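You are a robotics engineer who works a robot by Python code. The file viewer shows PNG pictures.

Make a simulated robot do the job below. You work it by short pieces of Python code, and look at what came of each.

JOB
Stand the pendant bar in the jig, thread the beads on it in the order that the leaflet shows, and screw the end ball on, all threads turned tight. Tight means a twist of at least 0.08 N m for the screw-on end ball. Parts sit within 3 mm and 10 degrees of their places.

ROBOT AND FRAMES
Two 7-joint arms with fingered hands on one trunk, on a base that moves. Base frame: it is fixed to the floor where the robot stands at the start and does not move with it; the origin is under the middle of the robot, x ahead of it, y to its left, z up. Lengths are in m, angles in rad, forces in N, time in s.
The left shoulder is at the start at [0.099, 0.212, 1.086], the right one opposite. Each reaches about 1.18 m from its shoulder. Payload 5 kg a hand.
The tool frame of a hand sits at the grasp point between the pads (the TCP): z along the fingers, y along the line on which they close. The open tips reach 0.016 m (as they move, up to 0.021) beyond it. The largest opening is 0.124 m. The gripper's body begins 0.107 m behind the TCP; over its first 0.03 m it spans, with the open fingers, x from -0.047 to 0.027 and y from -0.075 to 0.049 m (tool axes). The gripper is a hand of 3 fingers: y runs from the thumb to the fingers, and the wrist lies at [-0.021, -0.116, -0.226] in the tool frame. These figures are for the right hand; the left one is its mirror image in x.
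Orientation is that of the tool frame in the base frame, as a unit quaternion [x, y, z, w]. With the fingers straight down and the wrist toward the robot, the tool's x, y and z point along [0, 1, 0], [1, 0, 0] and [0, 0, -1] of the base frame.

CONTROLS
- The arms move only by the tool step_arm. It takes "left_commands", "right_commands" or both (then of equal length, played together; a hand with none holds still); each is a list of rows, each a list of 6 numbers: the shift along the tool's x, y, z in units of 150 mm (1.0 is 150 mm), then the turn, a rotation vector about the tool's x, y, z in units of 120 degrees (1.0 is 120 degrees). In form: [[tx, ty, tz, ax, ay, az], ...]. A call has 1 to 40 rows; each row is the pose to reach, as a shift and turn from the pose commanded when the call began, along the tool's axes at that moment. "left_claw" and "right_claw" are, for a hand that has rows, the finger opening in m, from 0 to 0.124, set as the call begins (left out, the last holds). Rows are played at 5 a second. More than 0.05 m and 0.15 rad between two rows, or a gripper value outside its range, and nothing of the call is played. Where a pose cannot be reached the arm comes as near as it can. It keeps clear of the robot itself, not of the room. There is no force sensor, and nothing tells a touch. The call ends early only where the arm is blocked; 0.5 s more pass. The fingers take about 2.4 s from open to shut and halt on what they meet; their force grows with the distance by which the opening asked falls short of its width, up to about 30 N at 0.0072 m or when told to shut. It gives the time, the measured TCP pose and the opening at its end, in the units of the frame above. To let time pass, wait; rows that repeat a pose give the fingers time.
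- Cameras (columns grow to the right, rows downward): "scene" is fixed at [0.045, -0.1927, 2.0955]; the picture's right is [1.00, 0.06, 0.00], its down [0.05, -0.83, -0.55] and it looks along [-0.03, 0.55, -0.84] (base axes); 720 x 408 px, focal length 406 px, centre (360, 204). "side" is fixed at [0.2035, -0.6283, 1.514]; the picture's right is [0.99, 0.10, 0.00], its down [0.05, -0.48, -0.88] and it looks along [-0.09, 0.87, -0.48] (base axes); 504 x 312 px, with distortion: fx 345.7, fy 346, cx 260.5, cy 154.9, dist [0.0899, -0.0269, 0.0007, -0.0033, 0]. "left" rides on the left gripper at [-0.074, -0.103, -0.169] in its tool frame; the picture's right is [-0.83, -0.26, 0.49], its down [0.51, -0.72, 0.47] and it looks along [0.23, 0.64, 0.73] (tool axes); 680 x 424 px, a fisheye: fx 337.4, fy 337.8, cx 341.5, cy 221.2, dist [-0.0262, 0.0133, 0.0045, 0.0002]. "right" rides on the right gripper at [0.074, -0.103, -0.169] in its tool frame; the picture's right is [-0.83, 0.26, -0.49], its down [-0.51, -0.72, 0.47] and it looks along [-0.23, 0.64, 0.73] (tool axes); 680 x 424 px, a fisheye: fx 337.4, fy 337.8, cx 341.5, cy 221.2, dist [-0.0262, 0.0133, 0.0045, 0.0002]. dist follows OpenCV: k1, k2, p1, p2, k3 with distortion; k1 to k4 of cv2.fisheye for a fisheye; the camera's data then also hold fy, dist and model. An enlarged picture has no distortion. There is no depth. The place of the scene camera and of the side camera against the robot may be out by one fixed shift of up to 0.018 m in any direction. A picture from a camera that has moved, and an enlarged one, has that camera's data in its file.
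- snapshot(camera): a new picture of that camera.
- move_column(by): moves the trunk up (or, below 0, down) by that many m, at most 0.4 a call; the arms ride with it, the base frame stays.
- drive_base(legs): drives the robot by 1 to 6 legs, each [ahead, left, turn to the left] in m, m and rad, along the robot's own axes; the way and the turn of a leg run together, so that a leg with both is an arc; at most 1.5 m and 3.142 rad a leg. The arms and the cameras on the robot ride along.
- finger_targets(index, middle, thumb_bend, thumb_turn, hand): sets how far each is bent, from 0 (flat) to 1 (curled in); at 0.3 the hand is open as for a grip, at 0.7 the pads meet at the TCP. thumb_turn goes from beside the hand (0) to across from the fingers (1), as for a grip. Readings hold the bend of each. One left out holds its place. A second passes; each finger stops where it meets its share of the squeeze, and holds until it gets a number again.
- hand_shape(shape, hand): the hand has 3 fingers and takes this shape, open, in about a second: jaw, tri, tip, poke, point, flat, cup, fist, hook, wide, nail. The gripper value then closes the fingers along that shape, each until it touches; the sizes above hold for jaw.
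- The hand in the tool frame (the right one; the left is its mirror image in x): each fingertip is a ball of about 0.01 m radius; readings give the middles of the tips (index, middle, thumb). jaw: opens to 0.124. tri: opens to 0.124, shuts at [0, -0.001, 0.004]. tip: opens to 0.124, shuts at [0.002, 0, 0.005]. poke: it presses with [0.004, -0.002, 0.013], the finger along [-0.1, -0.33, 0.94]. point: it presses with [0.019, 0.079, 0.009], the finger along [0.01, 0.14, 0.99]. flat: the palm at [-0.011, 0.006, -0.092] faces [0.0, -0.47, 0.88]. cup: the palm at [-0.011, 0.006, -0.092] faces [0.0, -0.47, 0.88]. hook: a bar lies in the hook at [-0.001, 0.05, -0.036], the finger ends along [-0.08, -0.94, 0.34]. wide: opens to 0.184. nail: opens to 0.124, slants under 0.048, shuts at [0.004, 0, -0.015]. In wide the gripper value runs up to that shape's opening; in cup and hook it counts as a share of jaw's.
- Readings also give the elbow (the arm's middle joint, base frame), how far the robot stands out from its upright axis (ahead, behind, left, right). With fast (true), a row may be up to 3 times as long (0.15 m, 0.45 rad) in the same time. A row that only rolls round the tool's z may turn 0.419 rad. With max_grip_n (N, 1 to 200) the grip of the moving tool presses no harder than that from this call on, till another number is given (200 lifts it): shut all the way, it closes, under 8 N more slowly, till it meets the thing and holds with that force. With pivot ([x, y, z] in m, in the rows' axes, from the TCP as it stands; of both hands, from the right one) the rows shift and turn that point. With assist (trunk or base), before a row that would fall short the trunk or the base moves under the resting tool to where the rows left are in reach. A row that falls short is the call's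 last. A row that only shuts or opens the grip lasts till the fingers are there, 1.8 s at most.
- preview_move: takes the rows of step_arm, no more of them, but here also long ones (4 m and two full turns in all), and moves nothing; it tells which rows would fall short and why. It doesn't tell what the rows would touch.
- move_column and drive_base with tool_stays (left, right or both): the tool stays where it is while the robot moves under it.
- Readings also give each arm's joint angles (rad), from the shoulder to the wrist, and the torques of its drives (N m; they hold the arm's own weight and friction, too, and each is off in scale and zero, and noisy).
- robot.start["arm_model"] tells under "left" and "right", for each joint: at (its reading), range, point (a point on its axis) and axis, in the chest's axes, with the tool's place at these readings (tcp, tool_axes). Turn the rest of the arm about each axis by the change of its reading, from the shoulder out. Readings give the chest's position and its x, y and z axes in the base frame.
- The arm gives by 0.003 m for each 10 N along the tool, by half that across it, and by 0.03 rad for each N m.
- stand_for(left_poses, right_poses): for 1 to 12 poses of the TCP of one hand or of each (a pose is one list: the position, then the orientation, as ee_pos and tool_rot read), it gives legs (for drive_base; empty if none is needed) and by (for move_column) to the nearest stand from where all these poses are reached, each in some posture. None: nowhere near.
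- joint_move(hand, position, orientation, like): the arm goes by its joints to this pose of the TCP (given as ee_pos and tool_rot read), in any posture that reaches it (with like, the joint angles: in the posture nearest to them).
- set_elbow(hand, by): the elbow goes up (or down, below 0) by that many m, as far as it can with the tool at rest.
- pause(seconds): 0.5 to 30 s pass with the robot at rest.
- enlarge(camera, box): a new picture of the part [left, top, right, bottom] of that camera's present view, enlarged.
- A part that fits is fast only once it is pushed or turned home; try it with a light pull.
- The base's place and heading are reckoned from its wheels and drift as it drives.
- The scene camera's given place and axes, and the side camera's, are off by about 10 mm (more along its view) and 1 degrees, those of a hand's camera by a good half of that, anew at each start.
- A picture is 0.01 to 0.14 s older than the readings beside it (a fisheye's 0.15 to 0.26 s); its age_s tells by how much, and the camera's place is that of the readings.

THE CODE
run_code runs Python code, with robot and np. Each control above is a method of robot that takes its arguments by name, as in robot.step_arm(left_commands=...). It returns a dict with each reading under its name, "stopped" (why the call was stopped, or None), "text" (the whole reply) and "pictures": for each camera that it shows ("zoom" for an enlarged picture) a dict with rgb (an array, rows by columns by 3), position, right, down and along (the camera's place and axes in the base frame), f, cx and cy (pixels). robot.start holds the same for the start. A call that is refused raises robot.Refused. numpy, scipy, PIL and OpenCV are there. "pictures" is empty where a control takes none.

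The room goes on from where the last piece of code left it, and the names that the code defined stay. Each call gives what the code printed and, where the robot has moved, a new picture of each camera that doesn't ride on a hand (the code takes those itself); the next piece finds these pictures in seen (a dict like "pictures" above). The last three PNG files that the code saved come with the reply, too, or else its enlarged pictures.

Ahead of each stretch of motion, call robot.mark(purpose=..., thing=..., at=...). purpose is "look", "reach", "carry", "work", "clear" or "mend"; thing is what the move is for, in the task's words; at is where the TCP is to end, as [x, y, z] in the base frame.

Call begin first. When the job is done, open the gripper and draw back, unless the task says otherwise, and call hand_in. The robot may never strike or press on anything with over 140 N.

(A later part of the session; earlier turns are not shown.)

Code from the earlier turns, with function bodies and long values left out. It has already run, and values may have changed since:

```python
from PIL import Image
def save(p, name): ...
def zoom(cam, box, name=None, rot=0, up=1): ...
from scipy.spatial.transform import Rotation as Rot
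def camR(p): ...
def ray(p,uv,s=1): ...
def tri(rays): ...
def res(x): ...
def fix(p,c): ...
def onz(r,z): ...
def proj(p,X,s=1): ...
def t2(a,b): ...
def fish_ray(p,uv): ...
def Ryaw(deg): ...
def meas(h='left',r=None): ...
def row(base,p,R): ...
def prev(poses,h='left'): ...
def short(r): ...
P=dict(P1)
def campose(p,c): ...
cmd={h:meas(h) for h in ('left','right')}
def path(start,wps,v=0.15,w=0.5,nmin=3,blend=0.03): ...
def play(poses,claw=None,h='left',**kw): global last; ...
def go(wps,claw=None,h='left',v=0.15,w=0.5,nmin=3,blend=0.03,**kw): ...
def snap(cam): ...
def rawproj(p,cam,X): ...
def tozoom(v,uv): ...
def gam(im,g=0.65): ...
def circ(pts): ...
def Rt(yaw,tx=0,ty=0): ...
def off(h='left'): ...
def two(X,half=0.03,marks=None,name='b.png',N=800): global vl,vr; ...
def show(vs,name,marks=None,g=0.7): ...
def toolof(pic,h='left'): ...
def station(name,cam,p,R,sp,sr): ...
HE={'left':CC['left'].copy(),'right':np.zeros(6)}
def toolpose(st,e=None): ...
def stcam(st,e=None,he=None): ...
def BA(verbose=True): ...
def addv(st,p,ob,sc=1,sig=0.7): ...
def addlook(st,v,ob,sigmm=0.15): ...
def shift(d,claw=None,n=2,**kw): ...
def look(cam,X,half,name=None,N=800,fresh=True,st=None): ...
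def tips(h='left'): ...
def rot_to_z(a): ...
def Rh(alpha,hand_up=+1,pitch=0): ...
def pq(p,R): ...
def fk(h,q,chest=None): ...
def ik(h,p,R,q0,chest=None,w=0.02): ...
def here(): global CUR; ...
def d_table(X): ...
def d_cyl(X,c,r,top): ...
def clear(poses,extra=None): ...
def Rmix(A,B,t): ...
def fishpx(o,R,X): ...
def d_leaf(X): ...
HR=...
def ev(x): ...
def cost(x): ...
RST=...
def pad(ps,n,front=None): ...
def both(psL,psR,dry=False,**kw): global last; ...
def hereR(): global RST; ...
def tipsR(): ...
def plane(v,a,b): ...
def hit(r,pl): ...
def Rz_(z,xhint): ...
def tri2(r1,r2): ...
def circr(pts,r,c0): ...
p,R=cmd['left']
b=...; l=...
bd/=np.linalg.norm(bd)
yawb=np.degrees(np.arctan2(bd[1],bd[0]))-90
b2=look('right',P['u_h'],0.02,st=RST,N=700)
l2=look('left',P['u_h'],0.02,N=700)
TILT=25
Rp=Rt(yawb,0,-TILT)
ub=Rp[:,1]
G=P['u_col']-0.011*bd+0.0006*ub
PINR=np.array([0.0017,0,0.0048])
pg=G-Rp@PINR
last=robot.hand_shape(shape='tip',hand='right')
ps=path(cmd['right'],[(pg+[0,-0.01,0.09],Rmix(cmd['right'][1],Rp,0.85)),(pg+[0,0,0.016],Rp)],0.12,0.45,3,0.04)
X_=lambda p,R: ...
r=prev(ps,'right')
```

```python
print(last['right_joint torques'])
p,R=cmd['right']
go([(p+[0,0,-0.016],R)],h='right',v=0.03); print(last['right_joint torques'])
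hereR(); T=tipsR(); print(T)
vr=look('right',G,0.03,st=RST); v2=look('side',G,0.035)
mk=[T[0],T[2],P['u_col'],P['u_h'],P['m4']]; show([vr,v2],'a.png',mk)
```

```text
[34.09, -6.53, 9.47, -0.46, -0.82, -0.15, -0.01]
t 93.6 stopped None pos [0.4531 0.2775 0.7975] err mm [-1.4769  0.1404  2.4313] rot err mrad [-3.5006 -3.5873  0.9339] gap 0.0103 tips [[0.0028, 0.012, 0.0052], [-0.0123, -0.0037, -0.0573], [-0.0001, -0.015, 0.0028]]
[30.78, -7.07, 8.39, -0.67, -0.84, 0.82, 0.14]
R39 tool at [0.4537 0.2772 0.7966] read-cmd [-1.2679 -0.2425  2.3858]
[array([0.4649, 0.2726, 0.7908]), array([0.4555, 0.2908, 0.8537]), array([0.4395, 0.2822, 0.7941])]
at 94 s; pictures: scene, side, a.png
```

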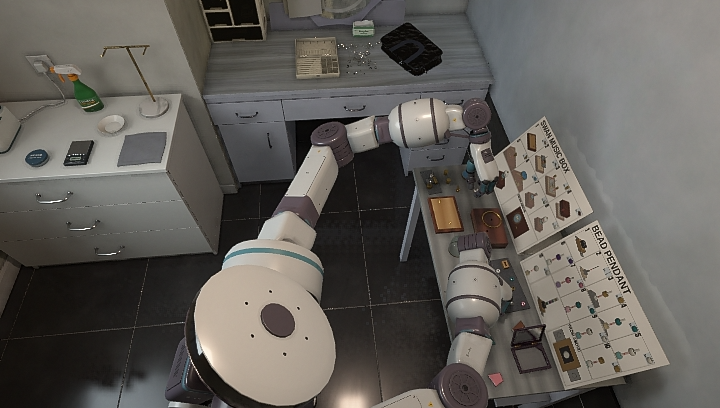

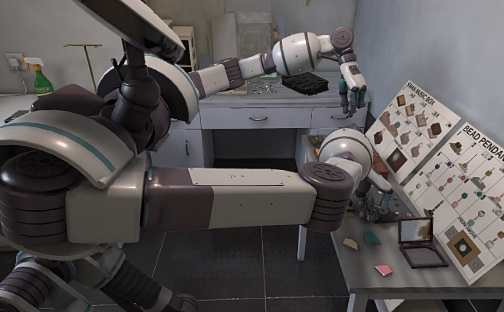

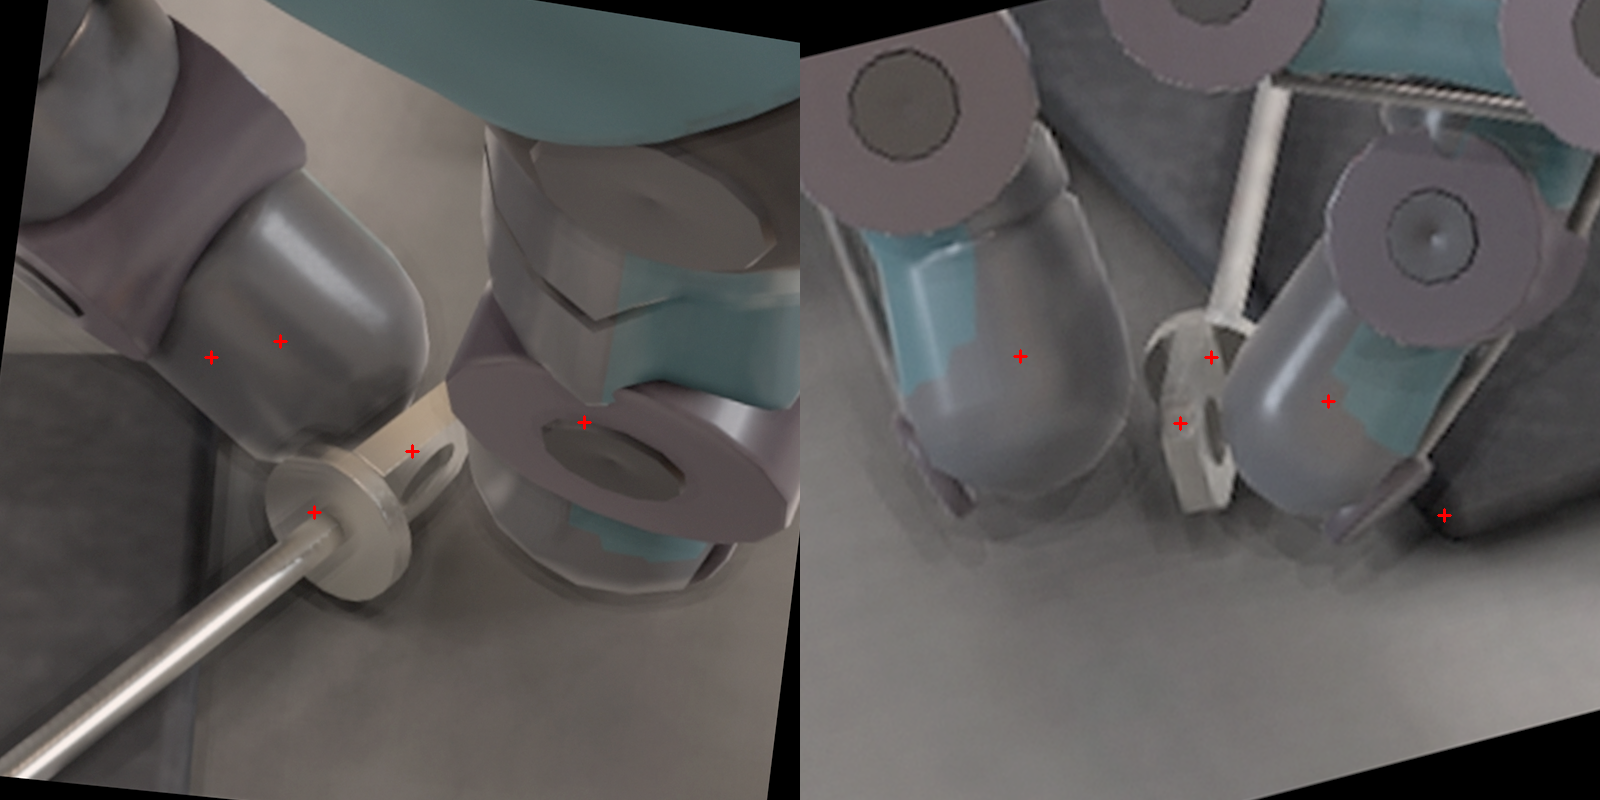

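```python
p,R=cmd['right']; bh=np.r_[bd[:2],0]; bh/=np.linalg.norm(bh); ub=np.cross(bh,[0,0,1])
piv=p+R@[0.0028,0.013,0.0055]
dR=Rot.from_rotvec(bh*np.radians(6)).as_matrix()
if (dR@(-ub))[2]>0: dR=dR.T
p2=piv+dR@(p-piv)-0.0015*ub+0.0012*bh+[0,0,0.0003]
go([(p2,dR@R)],h='right',v=0.02,w=0.2); print(last['right_joint torques'])
hereR(); T=tipsR(); print(T)
vr=look('right',G,0.03,st=RST); v2=look('side',G,0.035)
mk=[T[0],T[2],P['u_col'],P['u_h'],P['m4']]; show([vr,v2],'a.png',mk)
```

```text
t 95.3 stopped None pos [0.4533 0.2809 0.7978] err mm [0.1233 1.5965 3.8239] rot err mrad [ 5.9633 -0.2233  0.7356] gap 0.0084 tips [[0.0013, 0.0171, 0.0058], [-0.0123, -0.0037, -0.0573], [-0.0011, -0.0143, 0.004]]
[28.4, -5.77, 7.03, -1.2, -0.5, 0.1, 0.06]
R40 tool at [0.4529 0.2805 0.7965] read-cmd [-0.3917  1.8497  3.8705]
[array([0.4685, 0.2722, 0.7925]), array([0.4495, 0.2961, 0.853 ]), array([0.4391, 0.2838, 0.7919])]
at 95 s; pictures: scene, side, a.png
```

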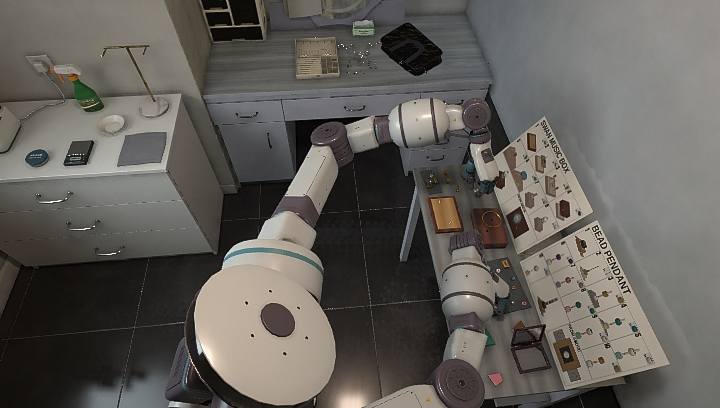

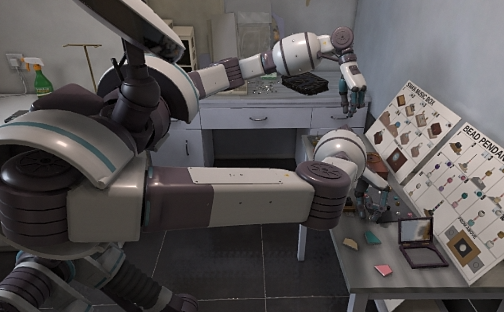

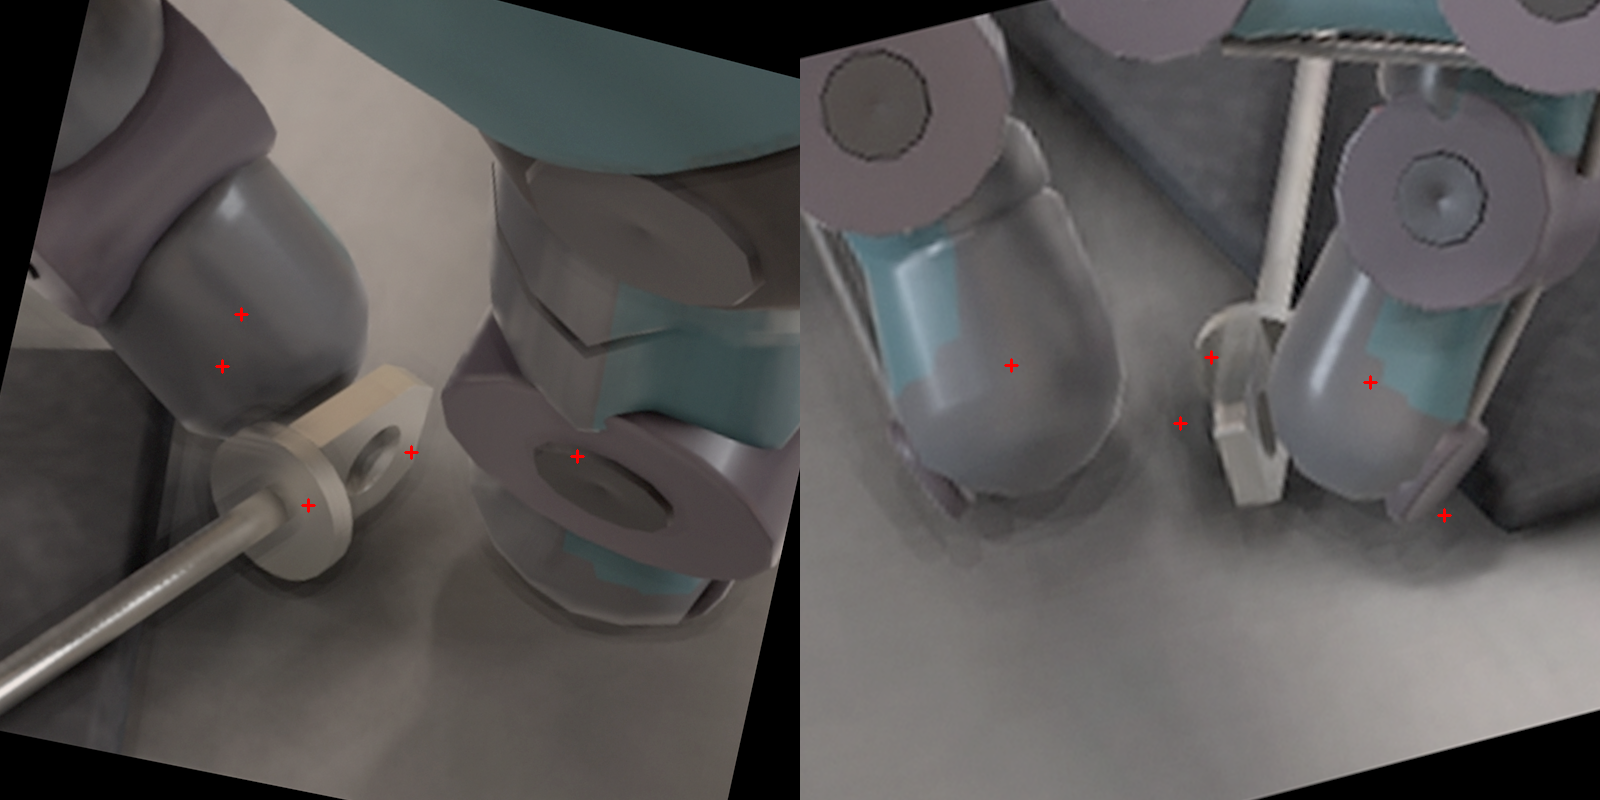

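```python
play([cmd['right']]*3,h='right',claw=0.0,max_grip_n=10); print(last['right_joint torques'])
hereR(); T=tipsR(); print(T)
vr=look('right',G,0.03,st=RST); v2=look('side',G,0.035)
mk=[T[0],T[2],P['u_col'],P['u_h'],P['m4']]; show([vr,v2],'a.png',mk)
```

```text
t 96.7 stopped None pos [0.4528 0.2804 0.7969] err mm [-0.3767  1.0965  2.9239] rot err mrad [ 1.3172 -0.9756 -0.6196] gap 0.0 tips [[0.0033, 0.0081, 0.0049], [-0.0129, -0.0049, -0.0631], [-0.0017, -0.0103, 0.0027]]
[29.8, -7.3, 8.29, -0.68, -0.55, 0.3, 0.11]
R41 tool at [0.4531 0.2798 0.7963] read-cmd [-0.0976  0.8149  3.4788]
[array([0.4614, 0.2771, 0.7913]), array([0.4487, 0.2982, 0.8581]), array([0.4428, 0.2815, 0.7935])]
at 97 s; pictures: scene, side, a.png
```

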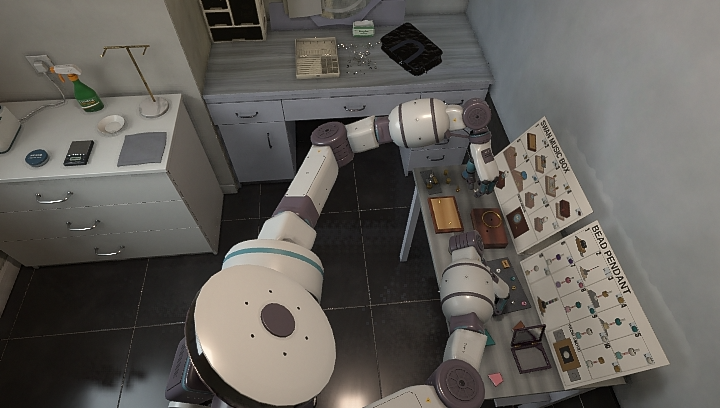

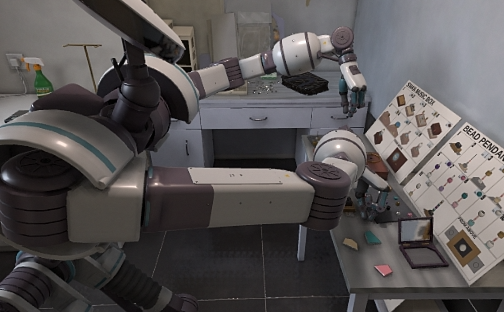

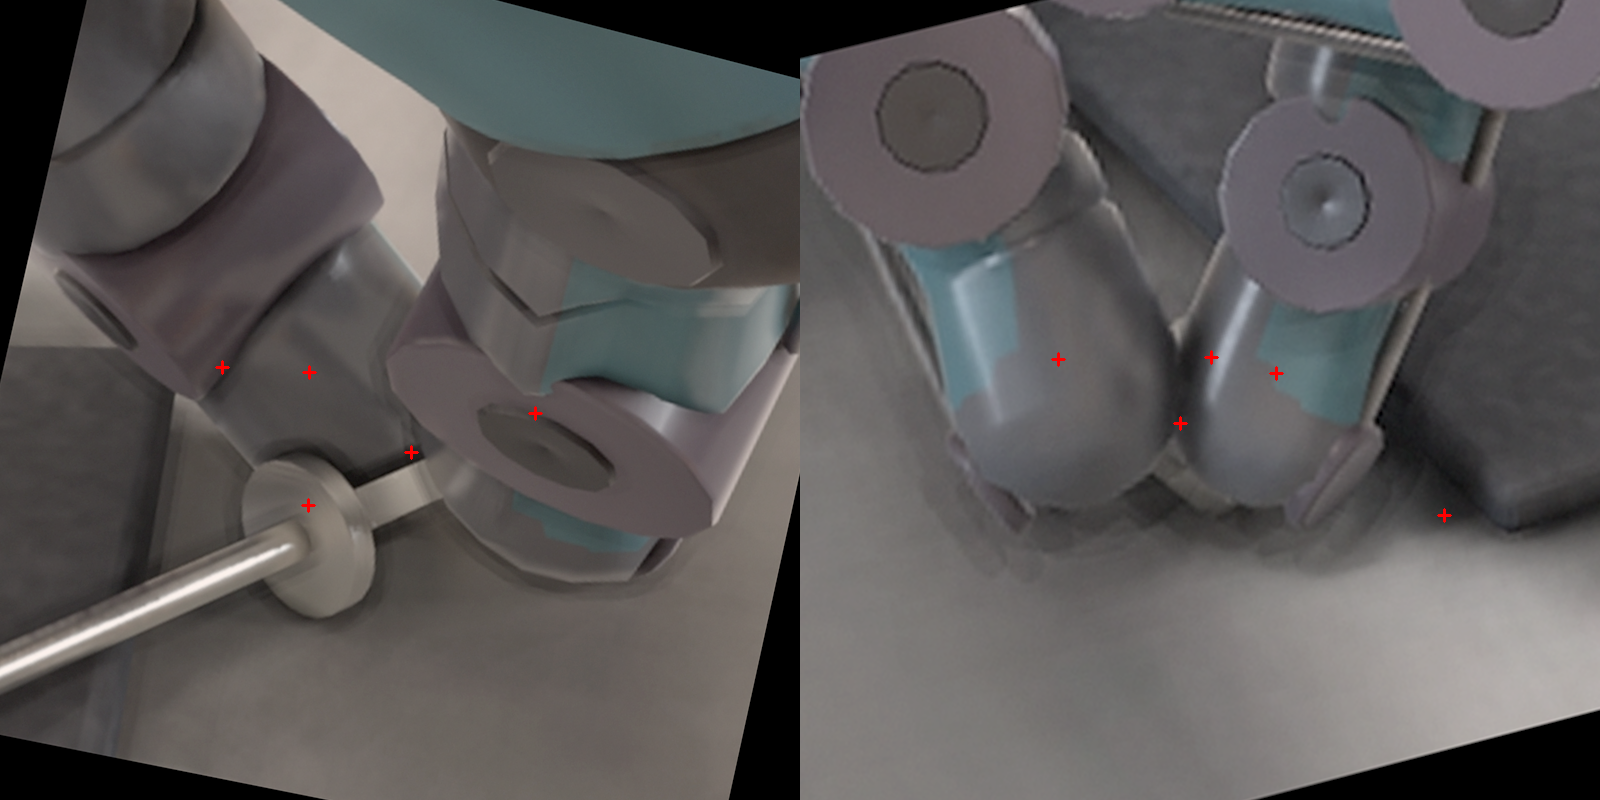

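```python
p,R=cmd['right']
play([(p+[0,0,0.004],R),(p+[0,0,0.008],R)],h='right',claw=0.008)
p,R=cmd['right']
go([(p+[0,0,0.025],R),(p+0.025*bh+[0,0,0.045],Ryaw(yawb-8))],h='right',v=0.08,w=0.4,blend=0.02)
hereR(); here()
X=np.array([0.485,0.32,0.785])
b=look('right',X,0.075,st=RST,N=800); l=look('side',X,0.075,N=800); show([b,l],'a.png',[P[n] for n in ['tealA','tealB','red','whiteA','whiteB','purple','goldA','goldB','black','pink','ball','m4','g1']])
l2=look('left',[0.51,0.36,0.785],0.12,N=800); show([l2],'b.png',[P[n] for n in ['tealA','tealB','red','whiteA','whiteB','purple','goldA','goldB','black','pink','ball','m4','g1']])
```

```text
t 97.6 stopped None pos [0.4532 0.2796 0.8014] err mm [ 0.0233  0.2965 -0.5761] rot err mrad [ 1.3172 -0.9756 -0.6196] gap 0.0055 tips [[0.0026, 0.0114, 0.0051], [-0.0128, -0.0041, -0.0624], [-0.0015, -0.0131, 0.0038]]
t 100.0 stopped None pos [0.4637 0.3026 0.848 ] err mm [0.2842 0.4894 1.0239] rot err mrad [ 0.9666 -1.7502 -1.4054] gap 0.0096 tips [[0.0032, 0.0145, 0.0051], [-0.013, -0.005, -0.0569], [0.0001, -0.015, 0.0026]]
R42 tool at [0.4635 0.3023 0.8471] read-cmd [0.1165 0.245  0.1318]
L43 tool at [0.3992 0.5997 1.0197] read-cmd [ 0.163  -0.5103 -1.4711]
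at 100 s; pictures: scene, side, a.png, b.png
```

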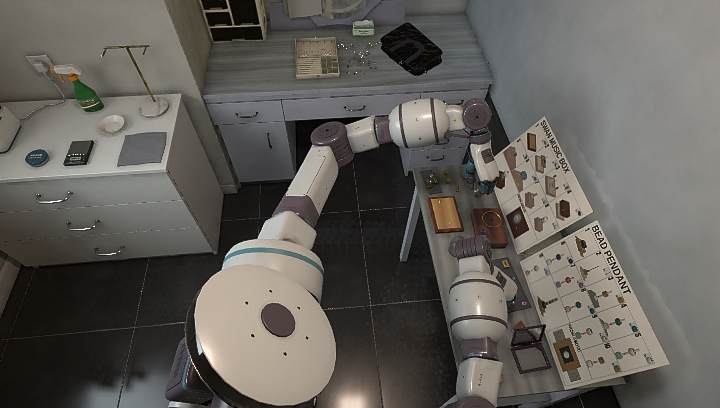

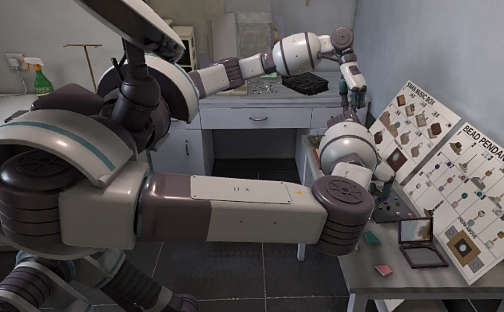

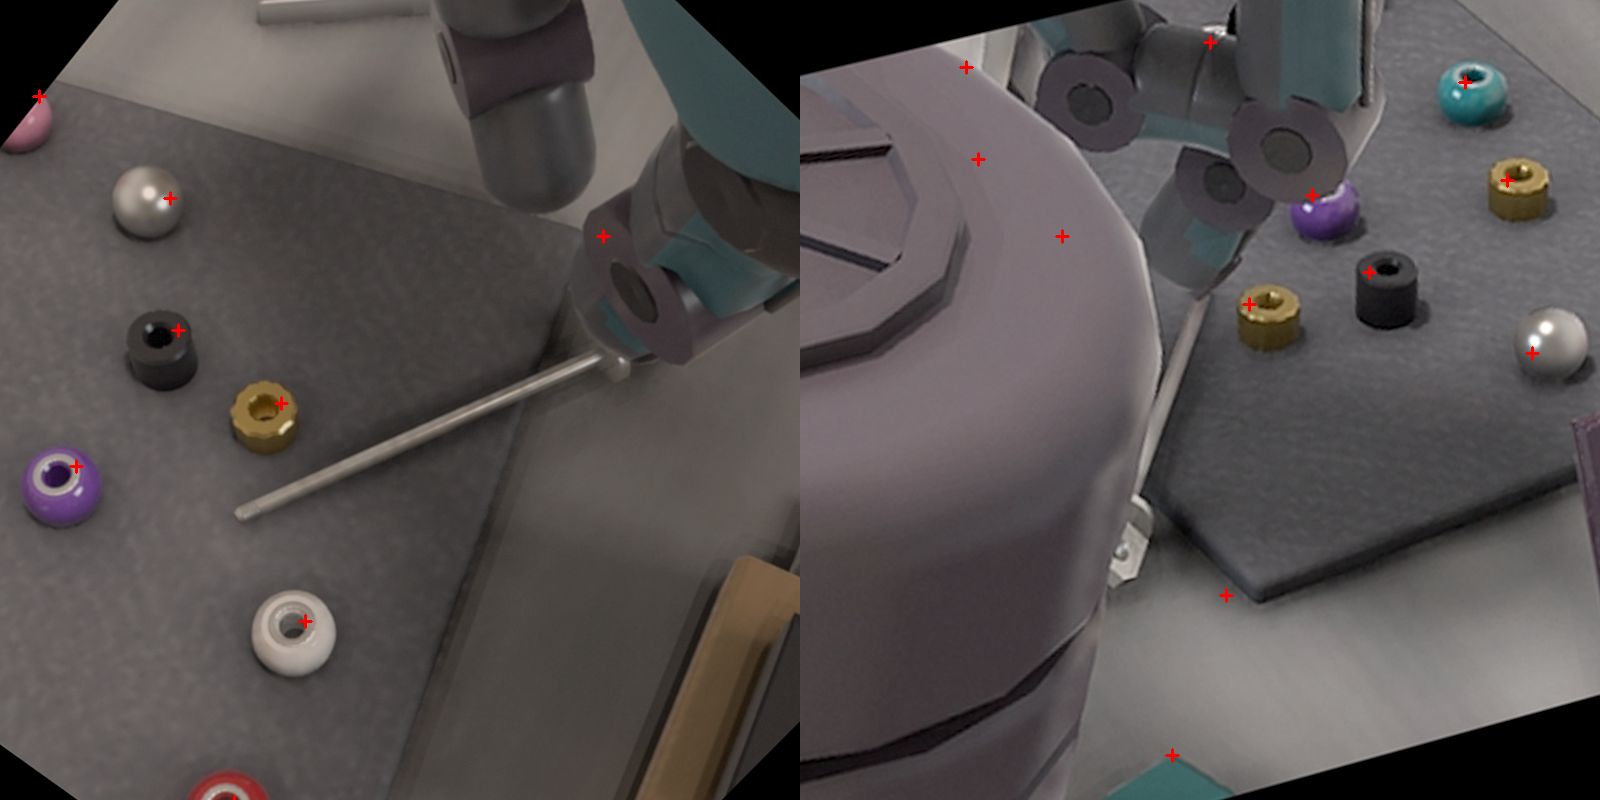

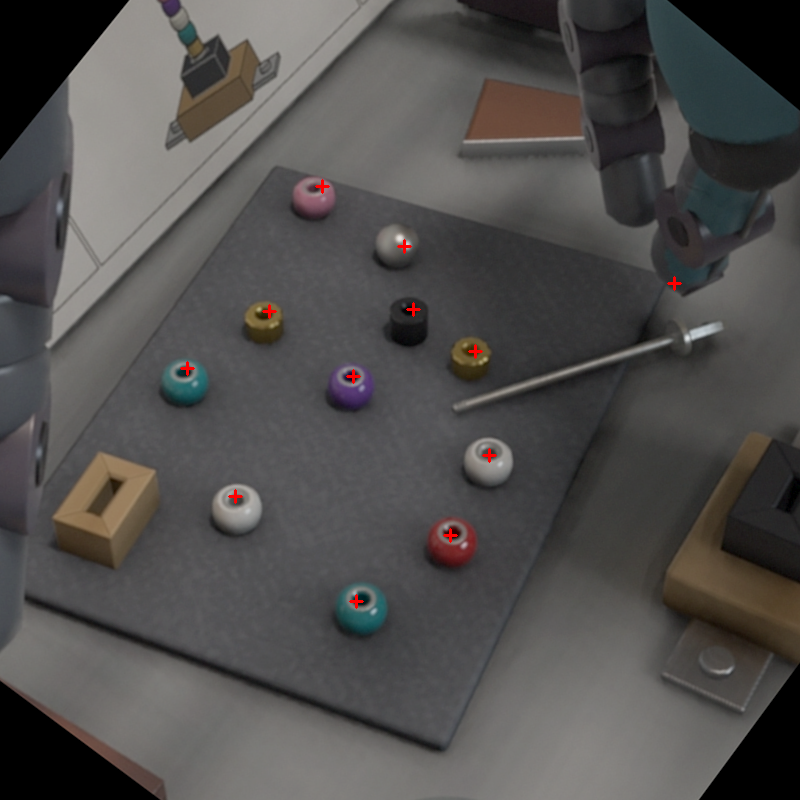

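```python
Wt=onz(ray(b,(238,514)),0.7845); Wc=onz(ray(b,(603,355)),0.786); print(Wt,Wc,np.linalg.norm(Wt-Wc))
print(onz(ray(l2,(455,408)),0.7845),onz(ray(l2,(675,340)),0.786))
bd=(Wt-Wc)/np.linalg.norm(Wt-Wc); Wc=Wt-0.0755*bd; yawb=np.degrees(np.arctan2(bd[1],bd[0]))-90; print(yawb,Wc)
G=Wc+0.018*bd
RgR=Rt(yawb,-1); midR=np.array([0.0045,0,-0.015])
pgR=np.r_[(G-RgR@midR)[:2],0.785]
robot.mark(purpose='mend',thing='pendant bar',at=[float(x) for x in pgR])
last=robot.hand_shape(shape='nail',hand='right')
p,R=cmd['right']
play([(p+[0,0,-0.002*i],R) for i in range(1,2)],h='right',claw=0.009) if False else None
ps=path(cmd['right'],[(pgR+[0,0,0.03],RgR),(pgR,RgR)],0.027,0.3,3,0.01); print(len(ps))
play(ps,h='right',claw=0.009)
hereR(); T=tipsR(); print(T)
vr=look('right',G+[0,0,0.004],0.045,st=RST); v2=look('side',G,0.045)
mk=[T[0],T[2],Wc,Wt,G]; show([vr,v2],'a.png',mk); print(last['right_joint torques'])
```

```text
[0.496  0.3555 0.7845] [0.4583 0.2907 0.786 ] 0.07505313188420336
[0.4953 0.3521 0.7845] [0.4579 0.2889 0.786 ]
-30.179802951435107 [0.4581 0.2903 0.786 ]
16
t 104.5 stopped None pos [0.4638 0.3011 0.7837] err mm [-1.3016 -0.7008 -1.3   ] rot err mrad [-2.8309 -0.8302 -1.3189] gap 0.0092 tips [[0.0067, 0.0141, -0.015], [-0.013, -0.005, -0.0569], [0.0035, -0.0164, -0.0176]]
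R44 tool at [0.4647 0.3014 0.7842] read-cmd [-0.5795 -0.6104 -1.2863]
[array([0.48  , 0.3002, 0.7994]), array([0.4529, 0.2933, 0.841 ]), array([0.452 , 0.3129, 0.8014])]
[33.34, -8.49, 10.43, 0.56, -1.02, 0.1, -0.01]
at 105 s; pictures: scene, side, a.png
```

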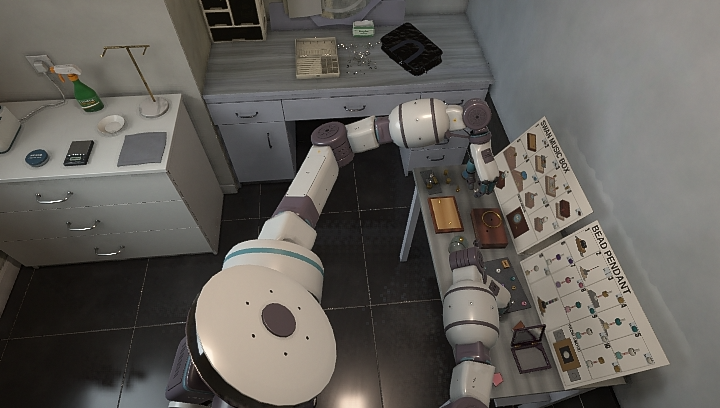

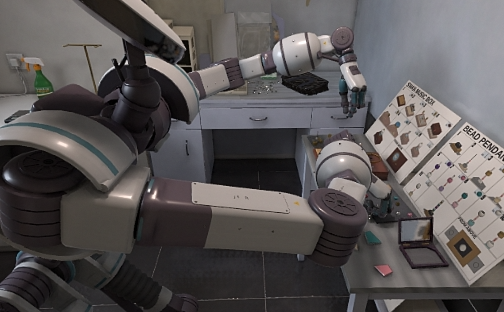

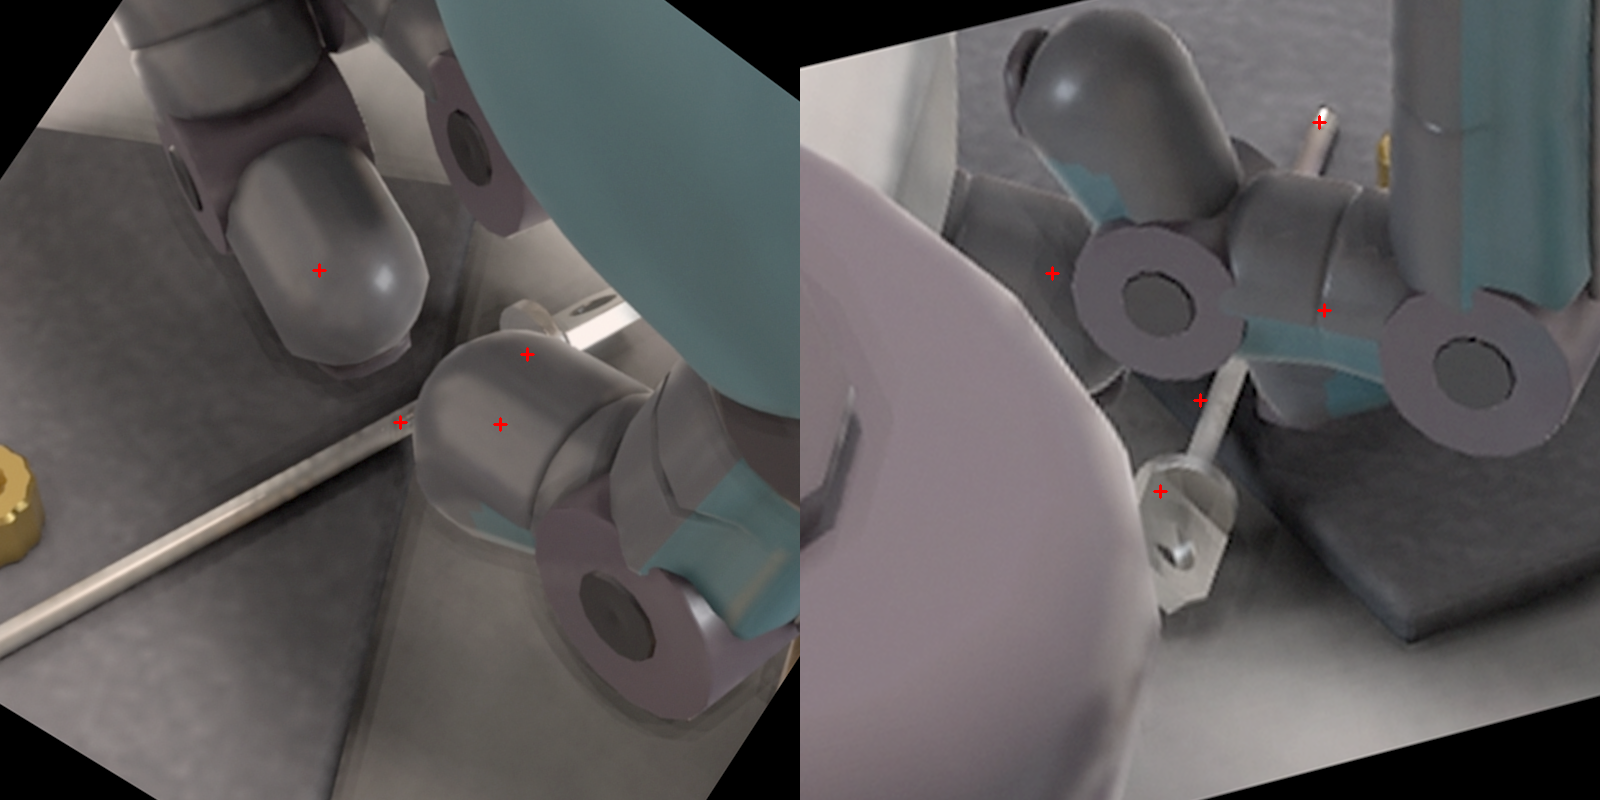

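```python
ub=np.cross(bd,[0,0,1]); ub/=np.linalg.norm(ub)
p,R=cmd['right']
go([(p+0.0012*ub+0.0015*bd+[0,0,-0.0068],R)],h='right',v=0.02); print(last['right_joint torques'])
hereR(); T=tipsR(); print(T)
vr=look('right',G+[0,0,0.004],0.035,st=RST); v2=look('side',G,0.035)
mk=[T[0],T[2],Wc,Wt,G]; show([vr,v2],'a.png',mk)
```

```text
t 105.6 stopped None pos [0.4663 0.3025 0.7798] err mm [-0.5929  0.0061  1.63  ] rot err mrad [-1.8335 -2.5639 -1.3038] gap 0.0098 tips [[0.0057, 0.0133, -0.016], [-0.013, -0.005, -0.0569], [0.0035, -0.0164, -0.0176]]
[31.67, -7.85, 9.8, 0.85, -0.57, 0.34, -0.05]
R45 tool at [0.4667 0.3022 0.7789] read-cmd [-0.3596 -0.3933  1.0814]
[array([0.4807, 0.3006, 0.7952]), array([0.4547, 0.2941, 0.8356]), array([0.4539, 0.3137, 0.7961])]
at 106 s; pictures: scene, side, a.png
```

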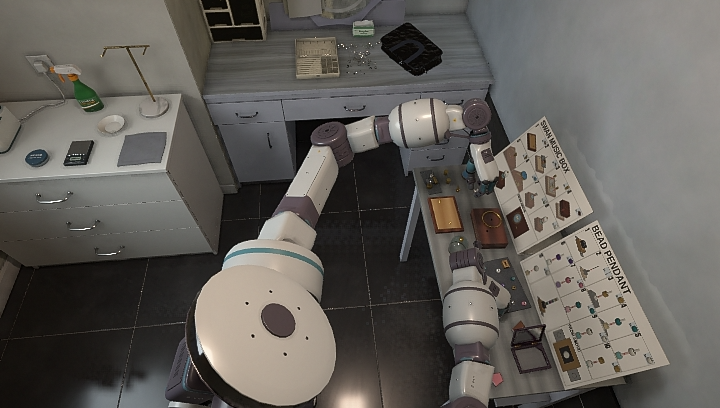

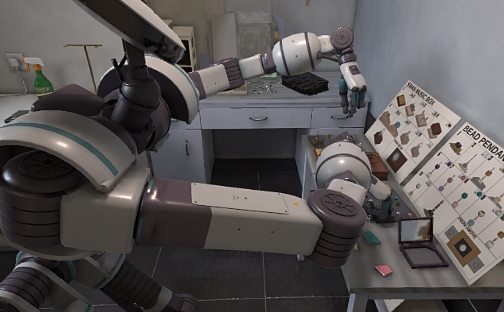

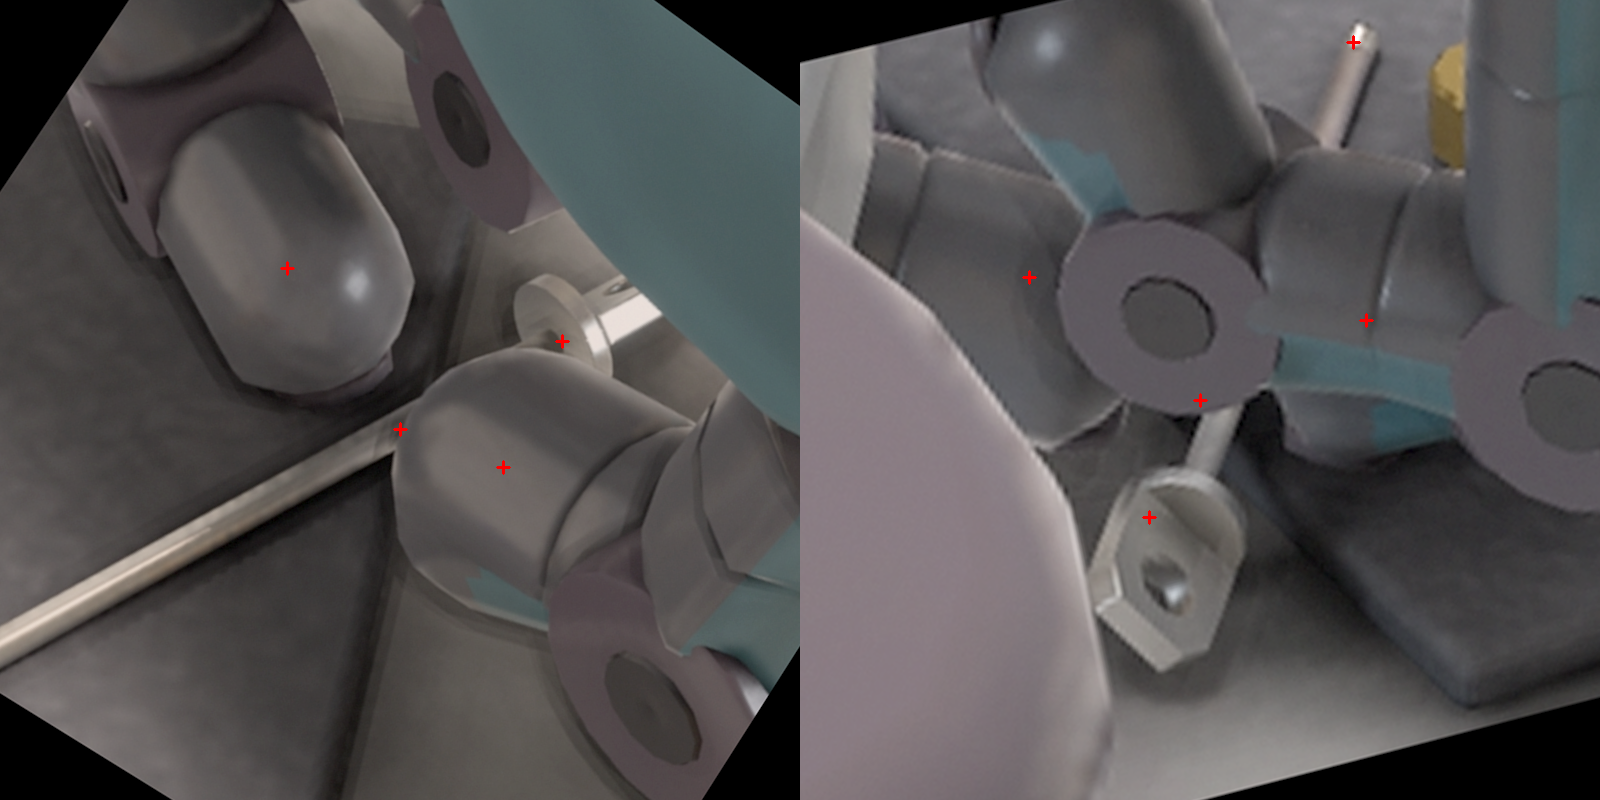

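```python
p,R=cmd['right']
play([(p+[0,0,0.0008],R)]*5,h='right',claw=0.0,max_grip_n=5); print(last['right_joint torques'])
hereR(); T=tipsR()
v0=look('right',G+[0,0,0.004],0.04,st=RST,N=700); v1=look('side',G,0.04,N=700); show([v0,v1],'a.png',[Wc,Wt,G])
```

```text
t 107.3 stopped None pos [0.4662 0.3025 0.78  ] err mm [-0.6929  0.0061  1.03  ] rot err mrad [-0.0998 -1.5666 -1.2951] gap 0.0003 tips [[0.006, 0.0081, -0.015], [-0.0131, -0.0049, -0.0664], [0.0024, -0.0099, -0.0175]]
[31.24, -8.66, 9.85, 0.64, -0.62, 0.3, -0.09]
R46 tool at [0.4666 0.3022 0.7793] read-cmd [-0.4613 -0.4265  0.4712]
at 107 s; pictures: scene, side, a.png
```

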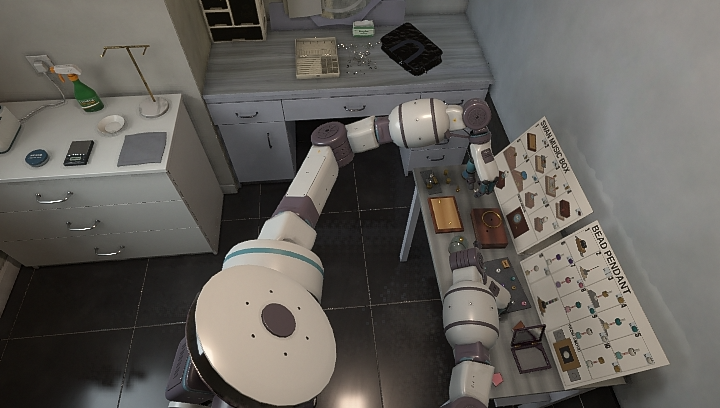

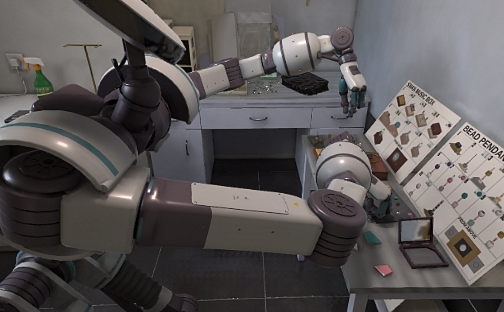

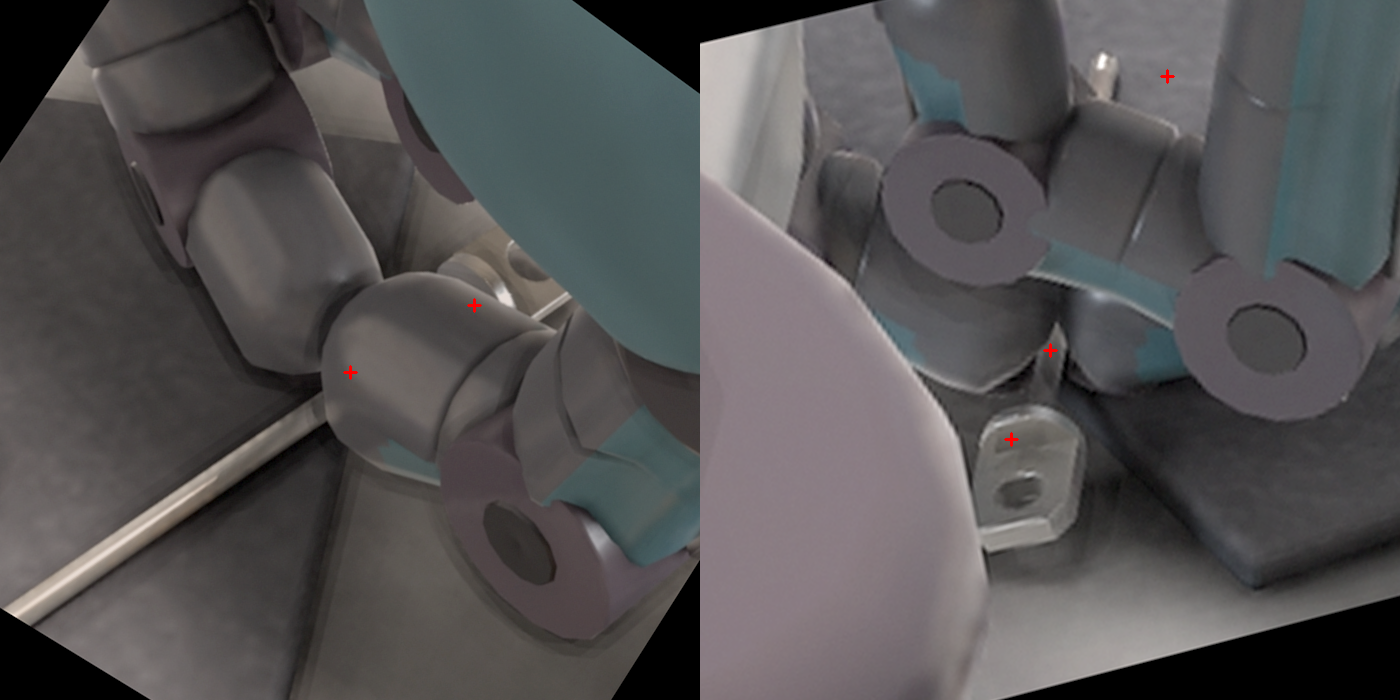

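```python
p,R=cmd['right']
play([(p+[0,0,0.006*i],R) for i in (1,2,3)],h='right')
hereR(); T=tipsR()
v0=look('right',G+[0,0,0.016]+0.012*bd,0.055,st=RST,N=700); v1=look('side',G+[0,0,0.012],0.04,N=700); show([v0,v1],'a.png',[Wc,Wt,G])
v2=look('left',G+[0,0,0.016]+0.012*bd,0.055,N=700); show([v2],'b.png',[Wc,Wt,G])
```

```text
t 108.2 stopped None pos [0.4698 0.3015 0.7968] err mm [ 2.9071 -0.9939 -0.17  ] rot err mrad [-2.8309 -0.8302 -1.3189] gap 0.0 tips [[0.006, 0.0081, -0.015], [-0.0134, -0.0034, -0.0687], [0.0024, -0.0099, -0.0175]]
R47 tool at [0.4683 0.3017 0.7969] read-cmd [ 2.0566 -1.1617 -0.1095]
at 108 s; pictures: scene, side, a.png, b.png
```

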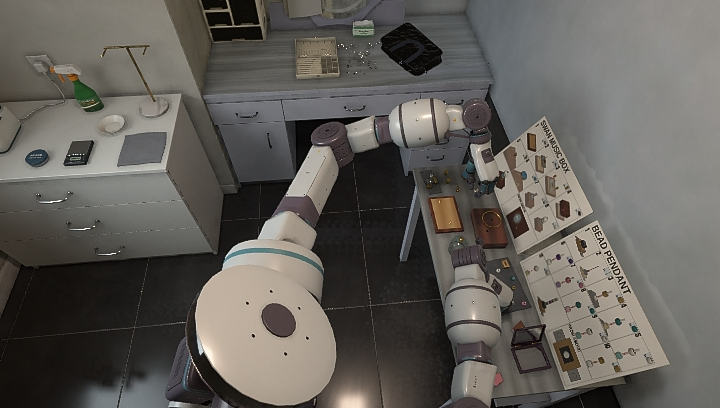

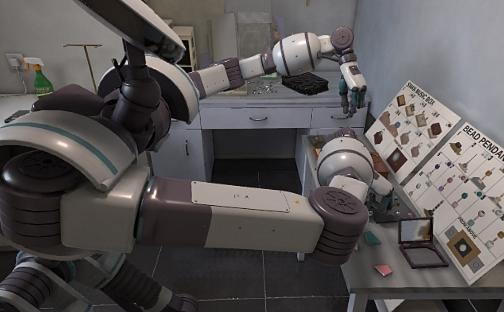

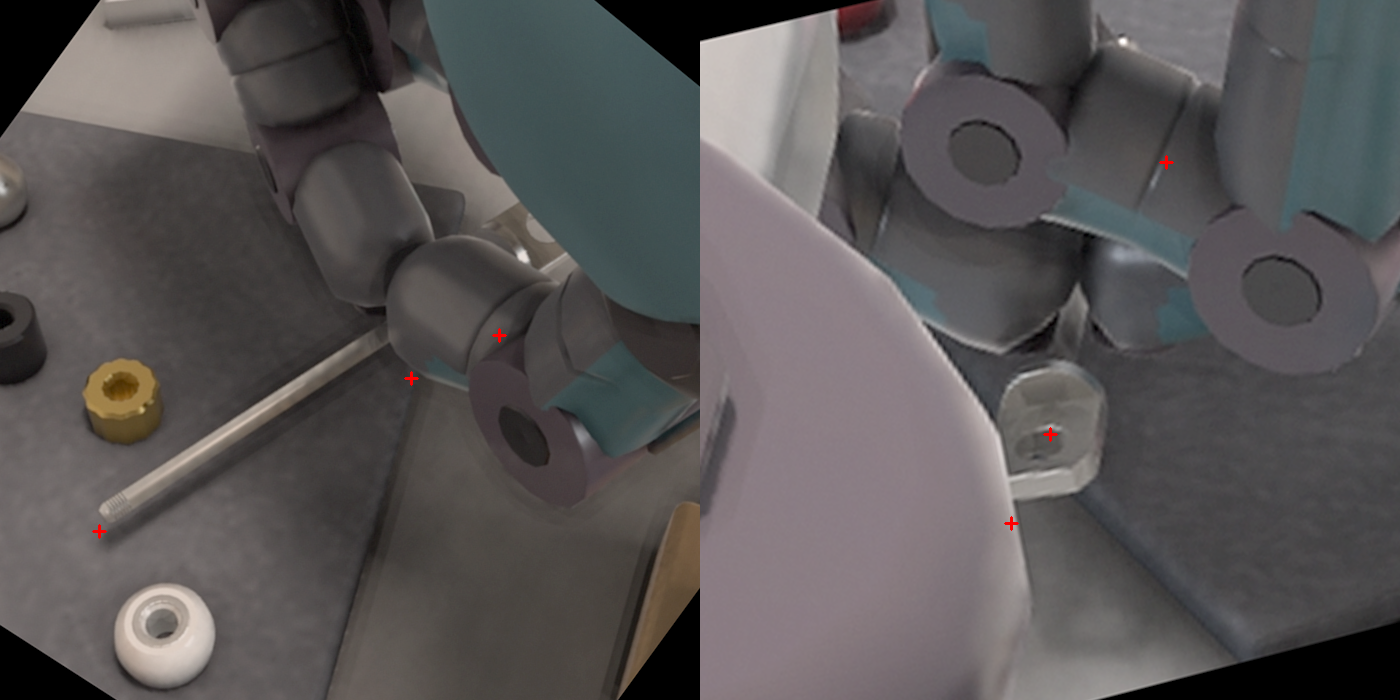

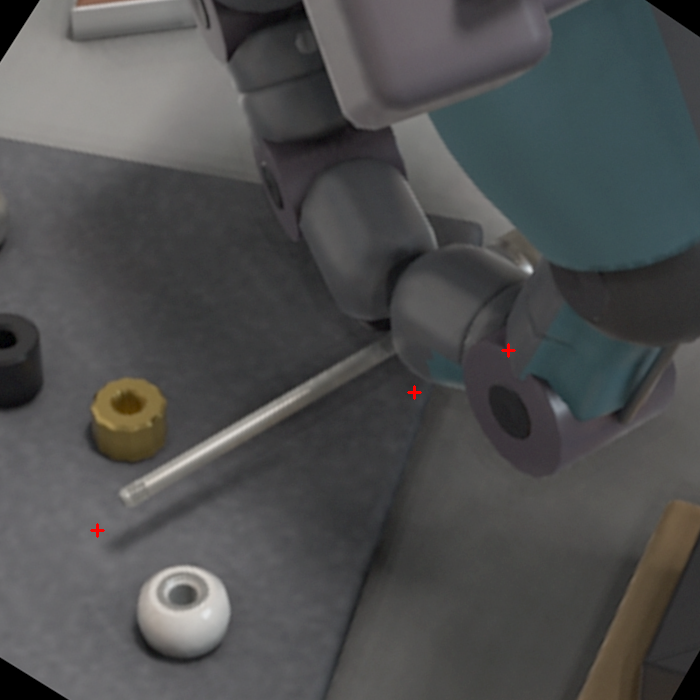

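```python
p,R=toolpose(RST); X=p+R@[0.004,0,-0.006]
v0=look('right',X,0.02,st=RST,N=700); v1=look('side',X,0.025,N=700); v2=look('left',X,0.025,N=700); show([v0,v1],'a.png',g=0.5); show([v2],'b.png',g=0.5)
print(last['right_fingertips'],last['clock'])
```

```text
[[0.006, 0.0081, -0.015], [-0.0134, -0.0034, -0.0687], [0.0024, -0.0099, -0.0175]] 108.2
at 108 s; pictures: a.png, b.png
```

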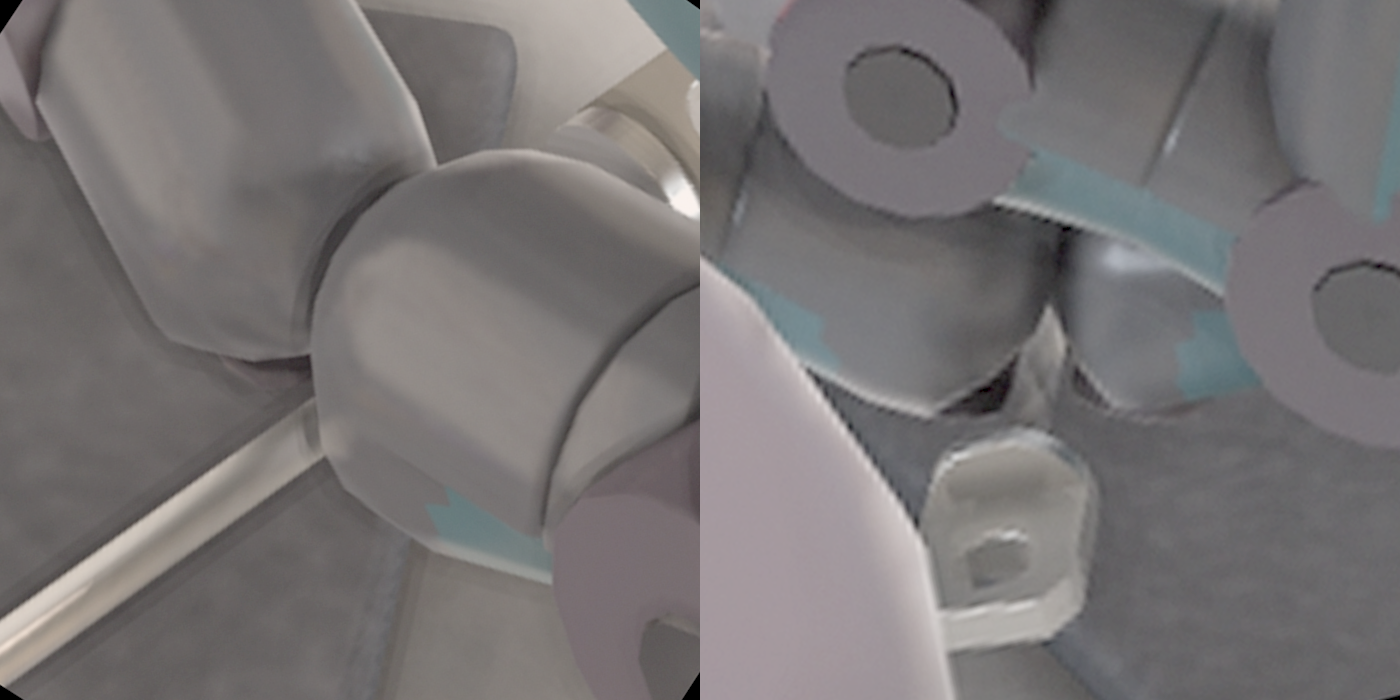

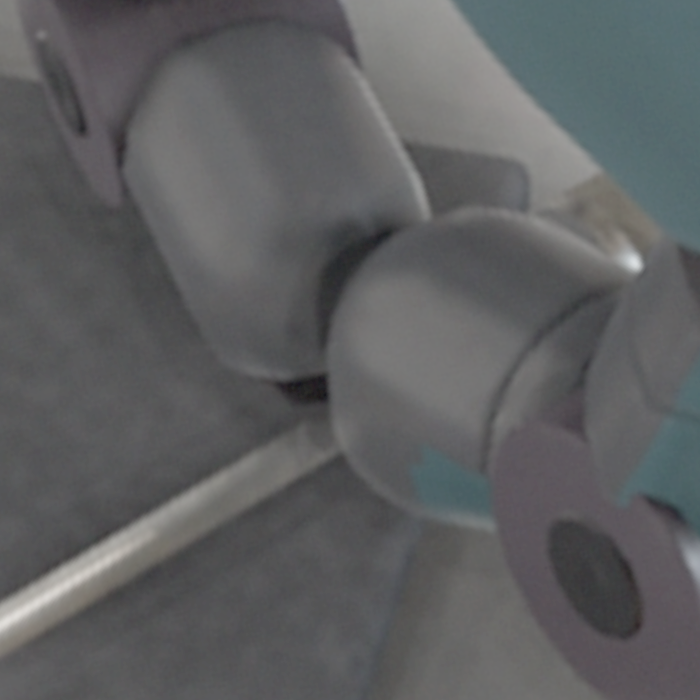

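```python
X=p+R@[0.02,0,-0.004]
w0=look('right',X,0.05,st=RST,N=900)
last=robot.pause(seconds=2.0); print(last['right_fingertips'],last['clock'])
w1=look('right',X,0.05,st=RST,N=900)
df=np.clip(128+3*(w1['rgb'].astype(int)-w0['rgb'].astype(int)),0,255).astype(np.uint8)
Image.fromarray(np.hstack([gam(w1['rgb']),df])).save('a.png')
```

```text
[[0.006, 0.0081, -0.015], [-0.0134, -0.0034, -0.0687], [0.0024, -0.0099, -0.0175]] 110.2
at 110 s; pictures: scene, side, a.png
```

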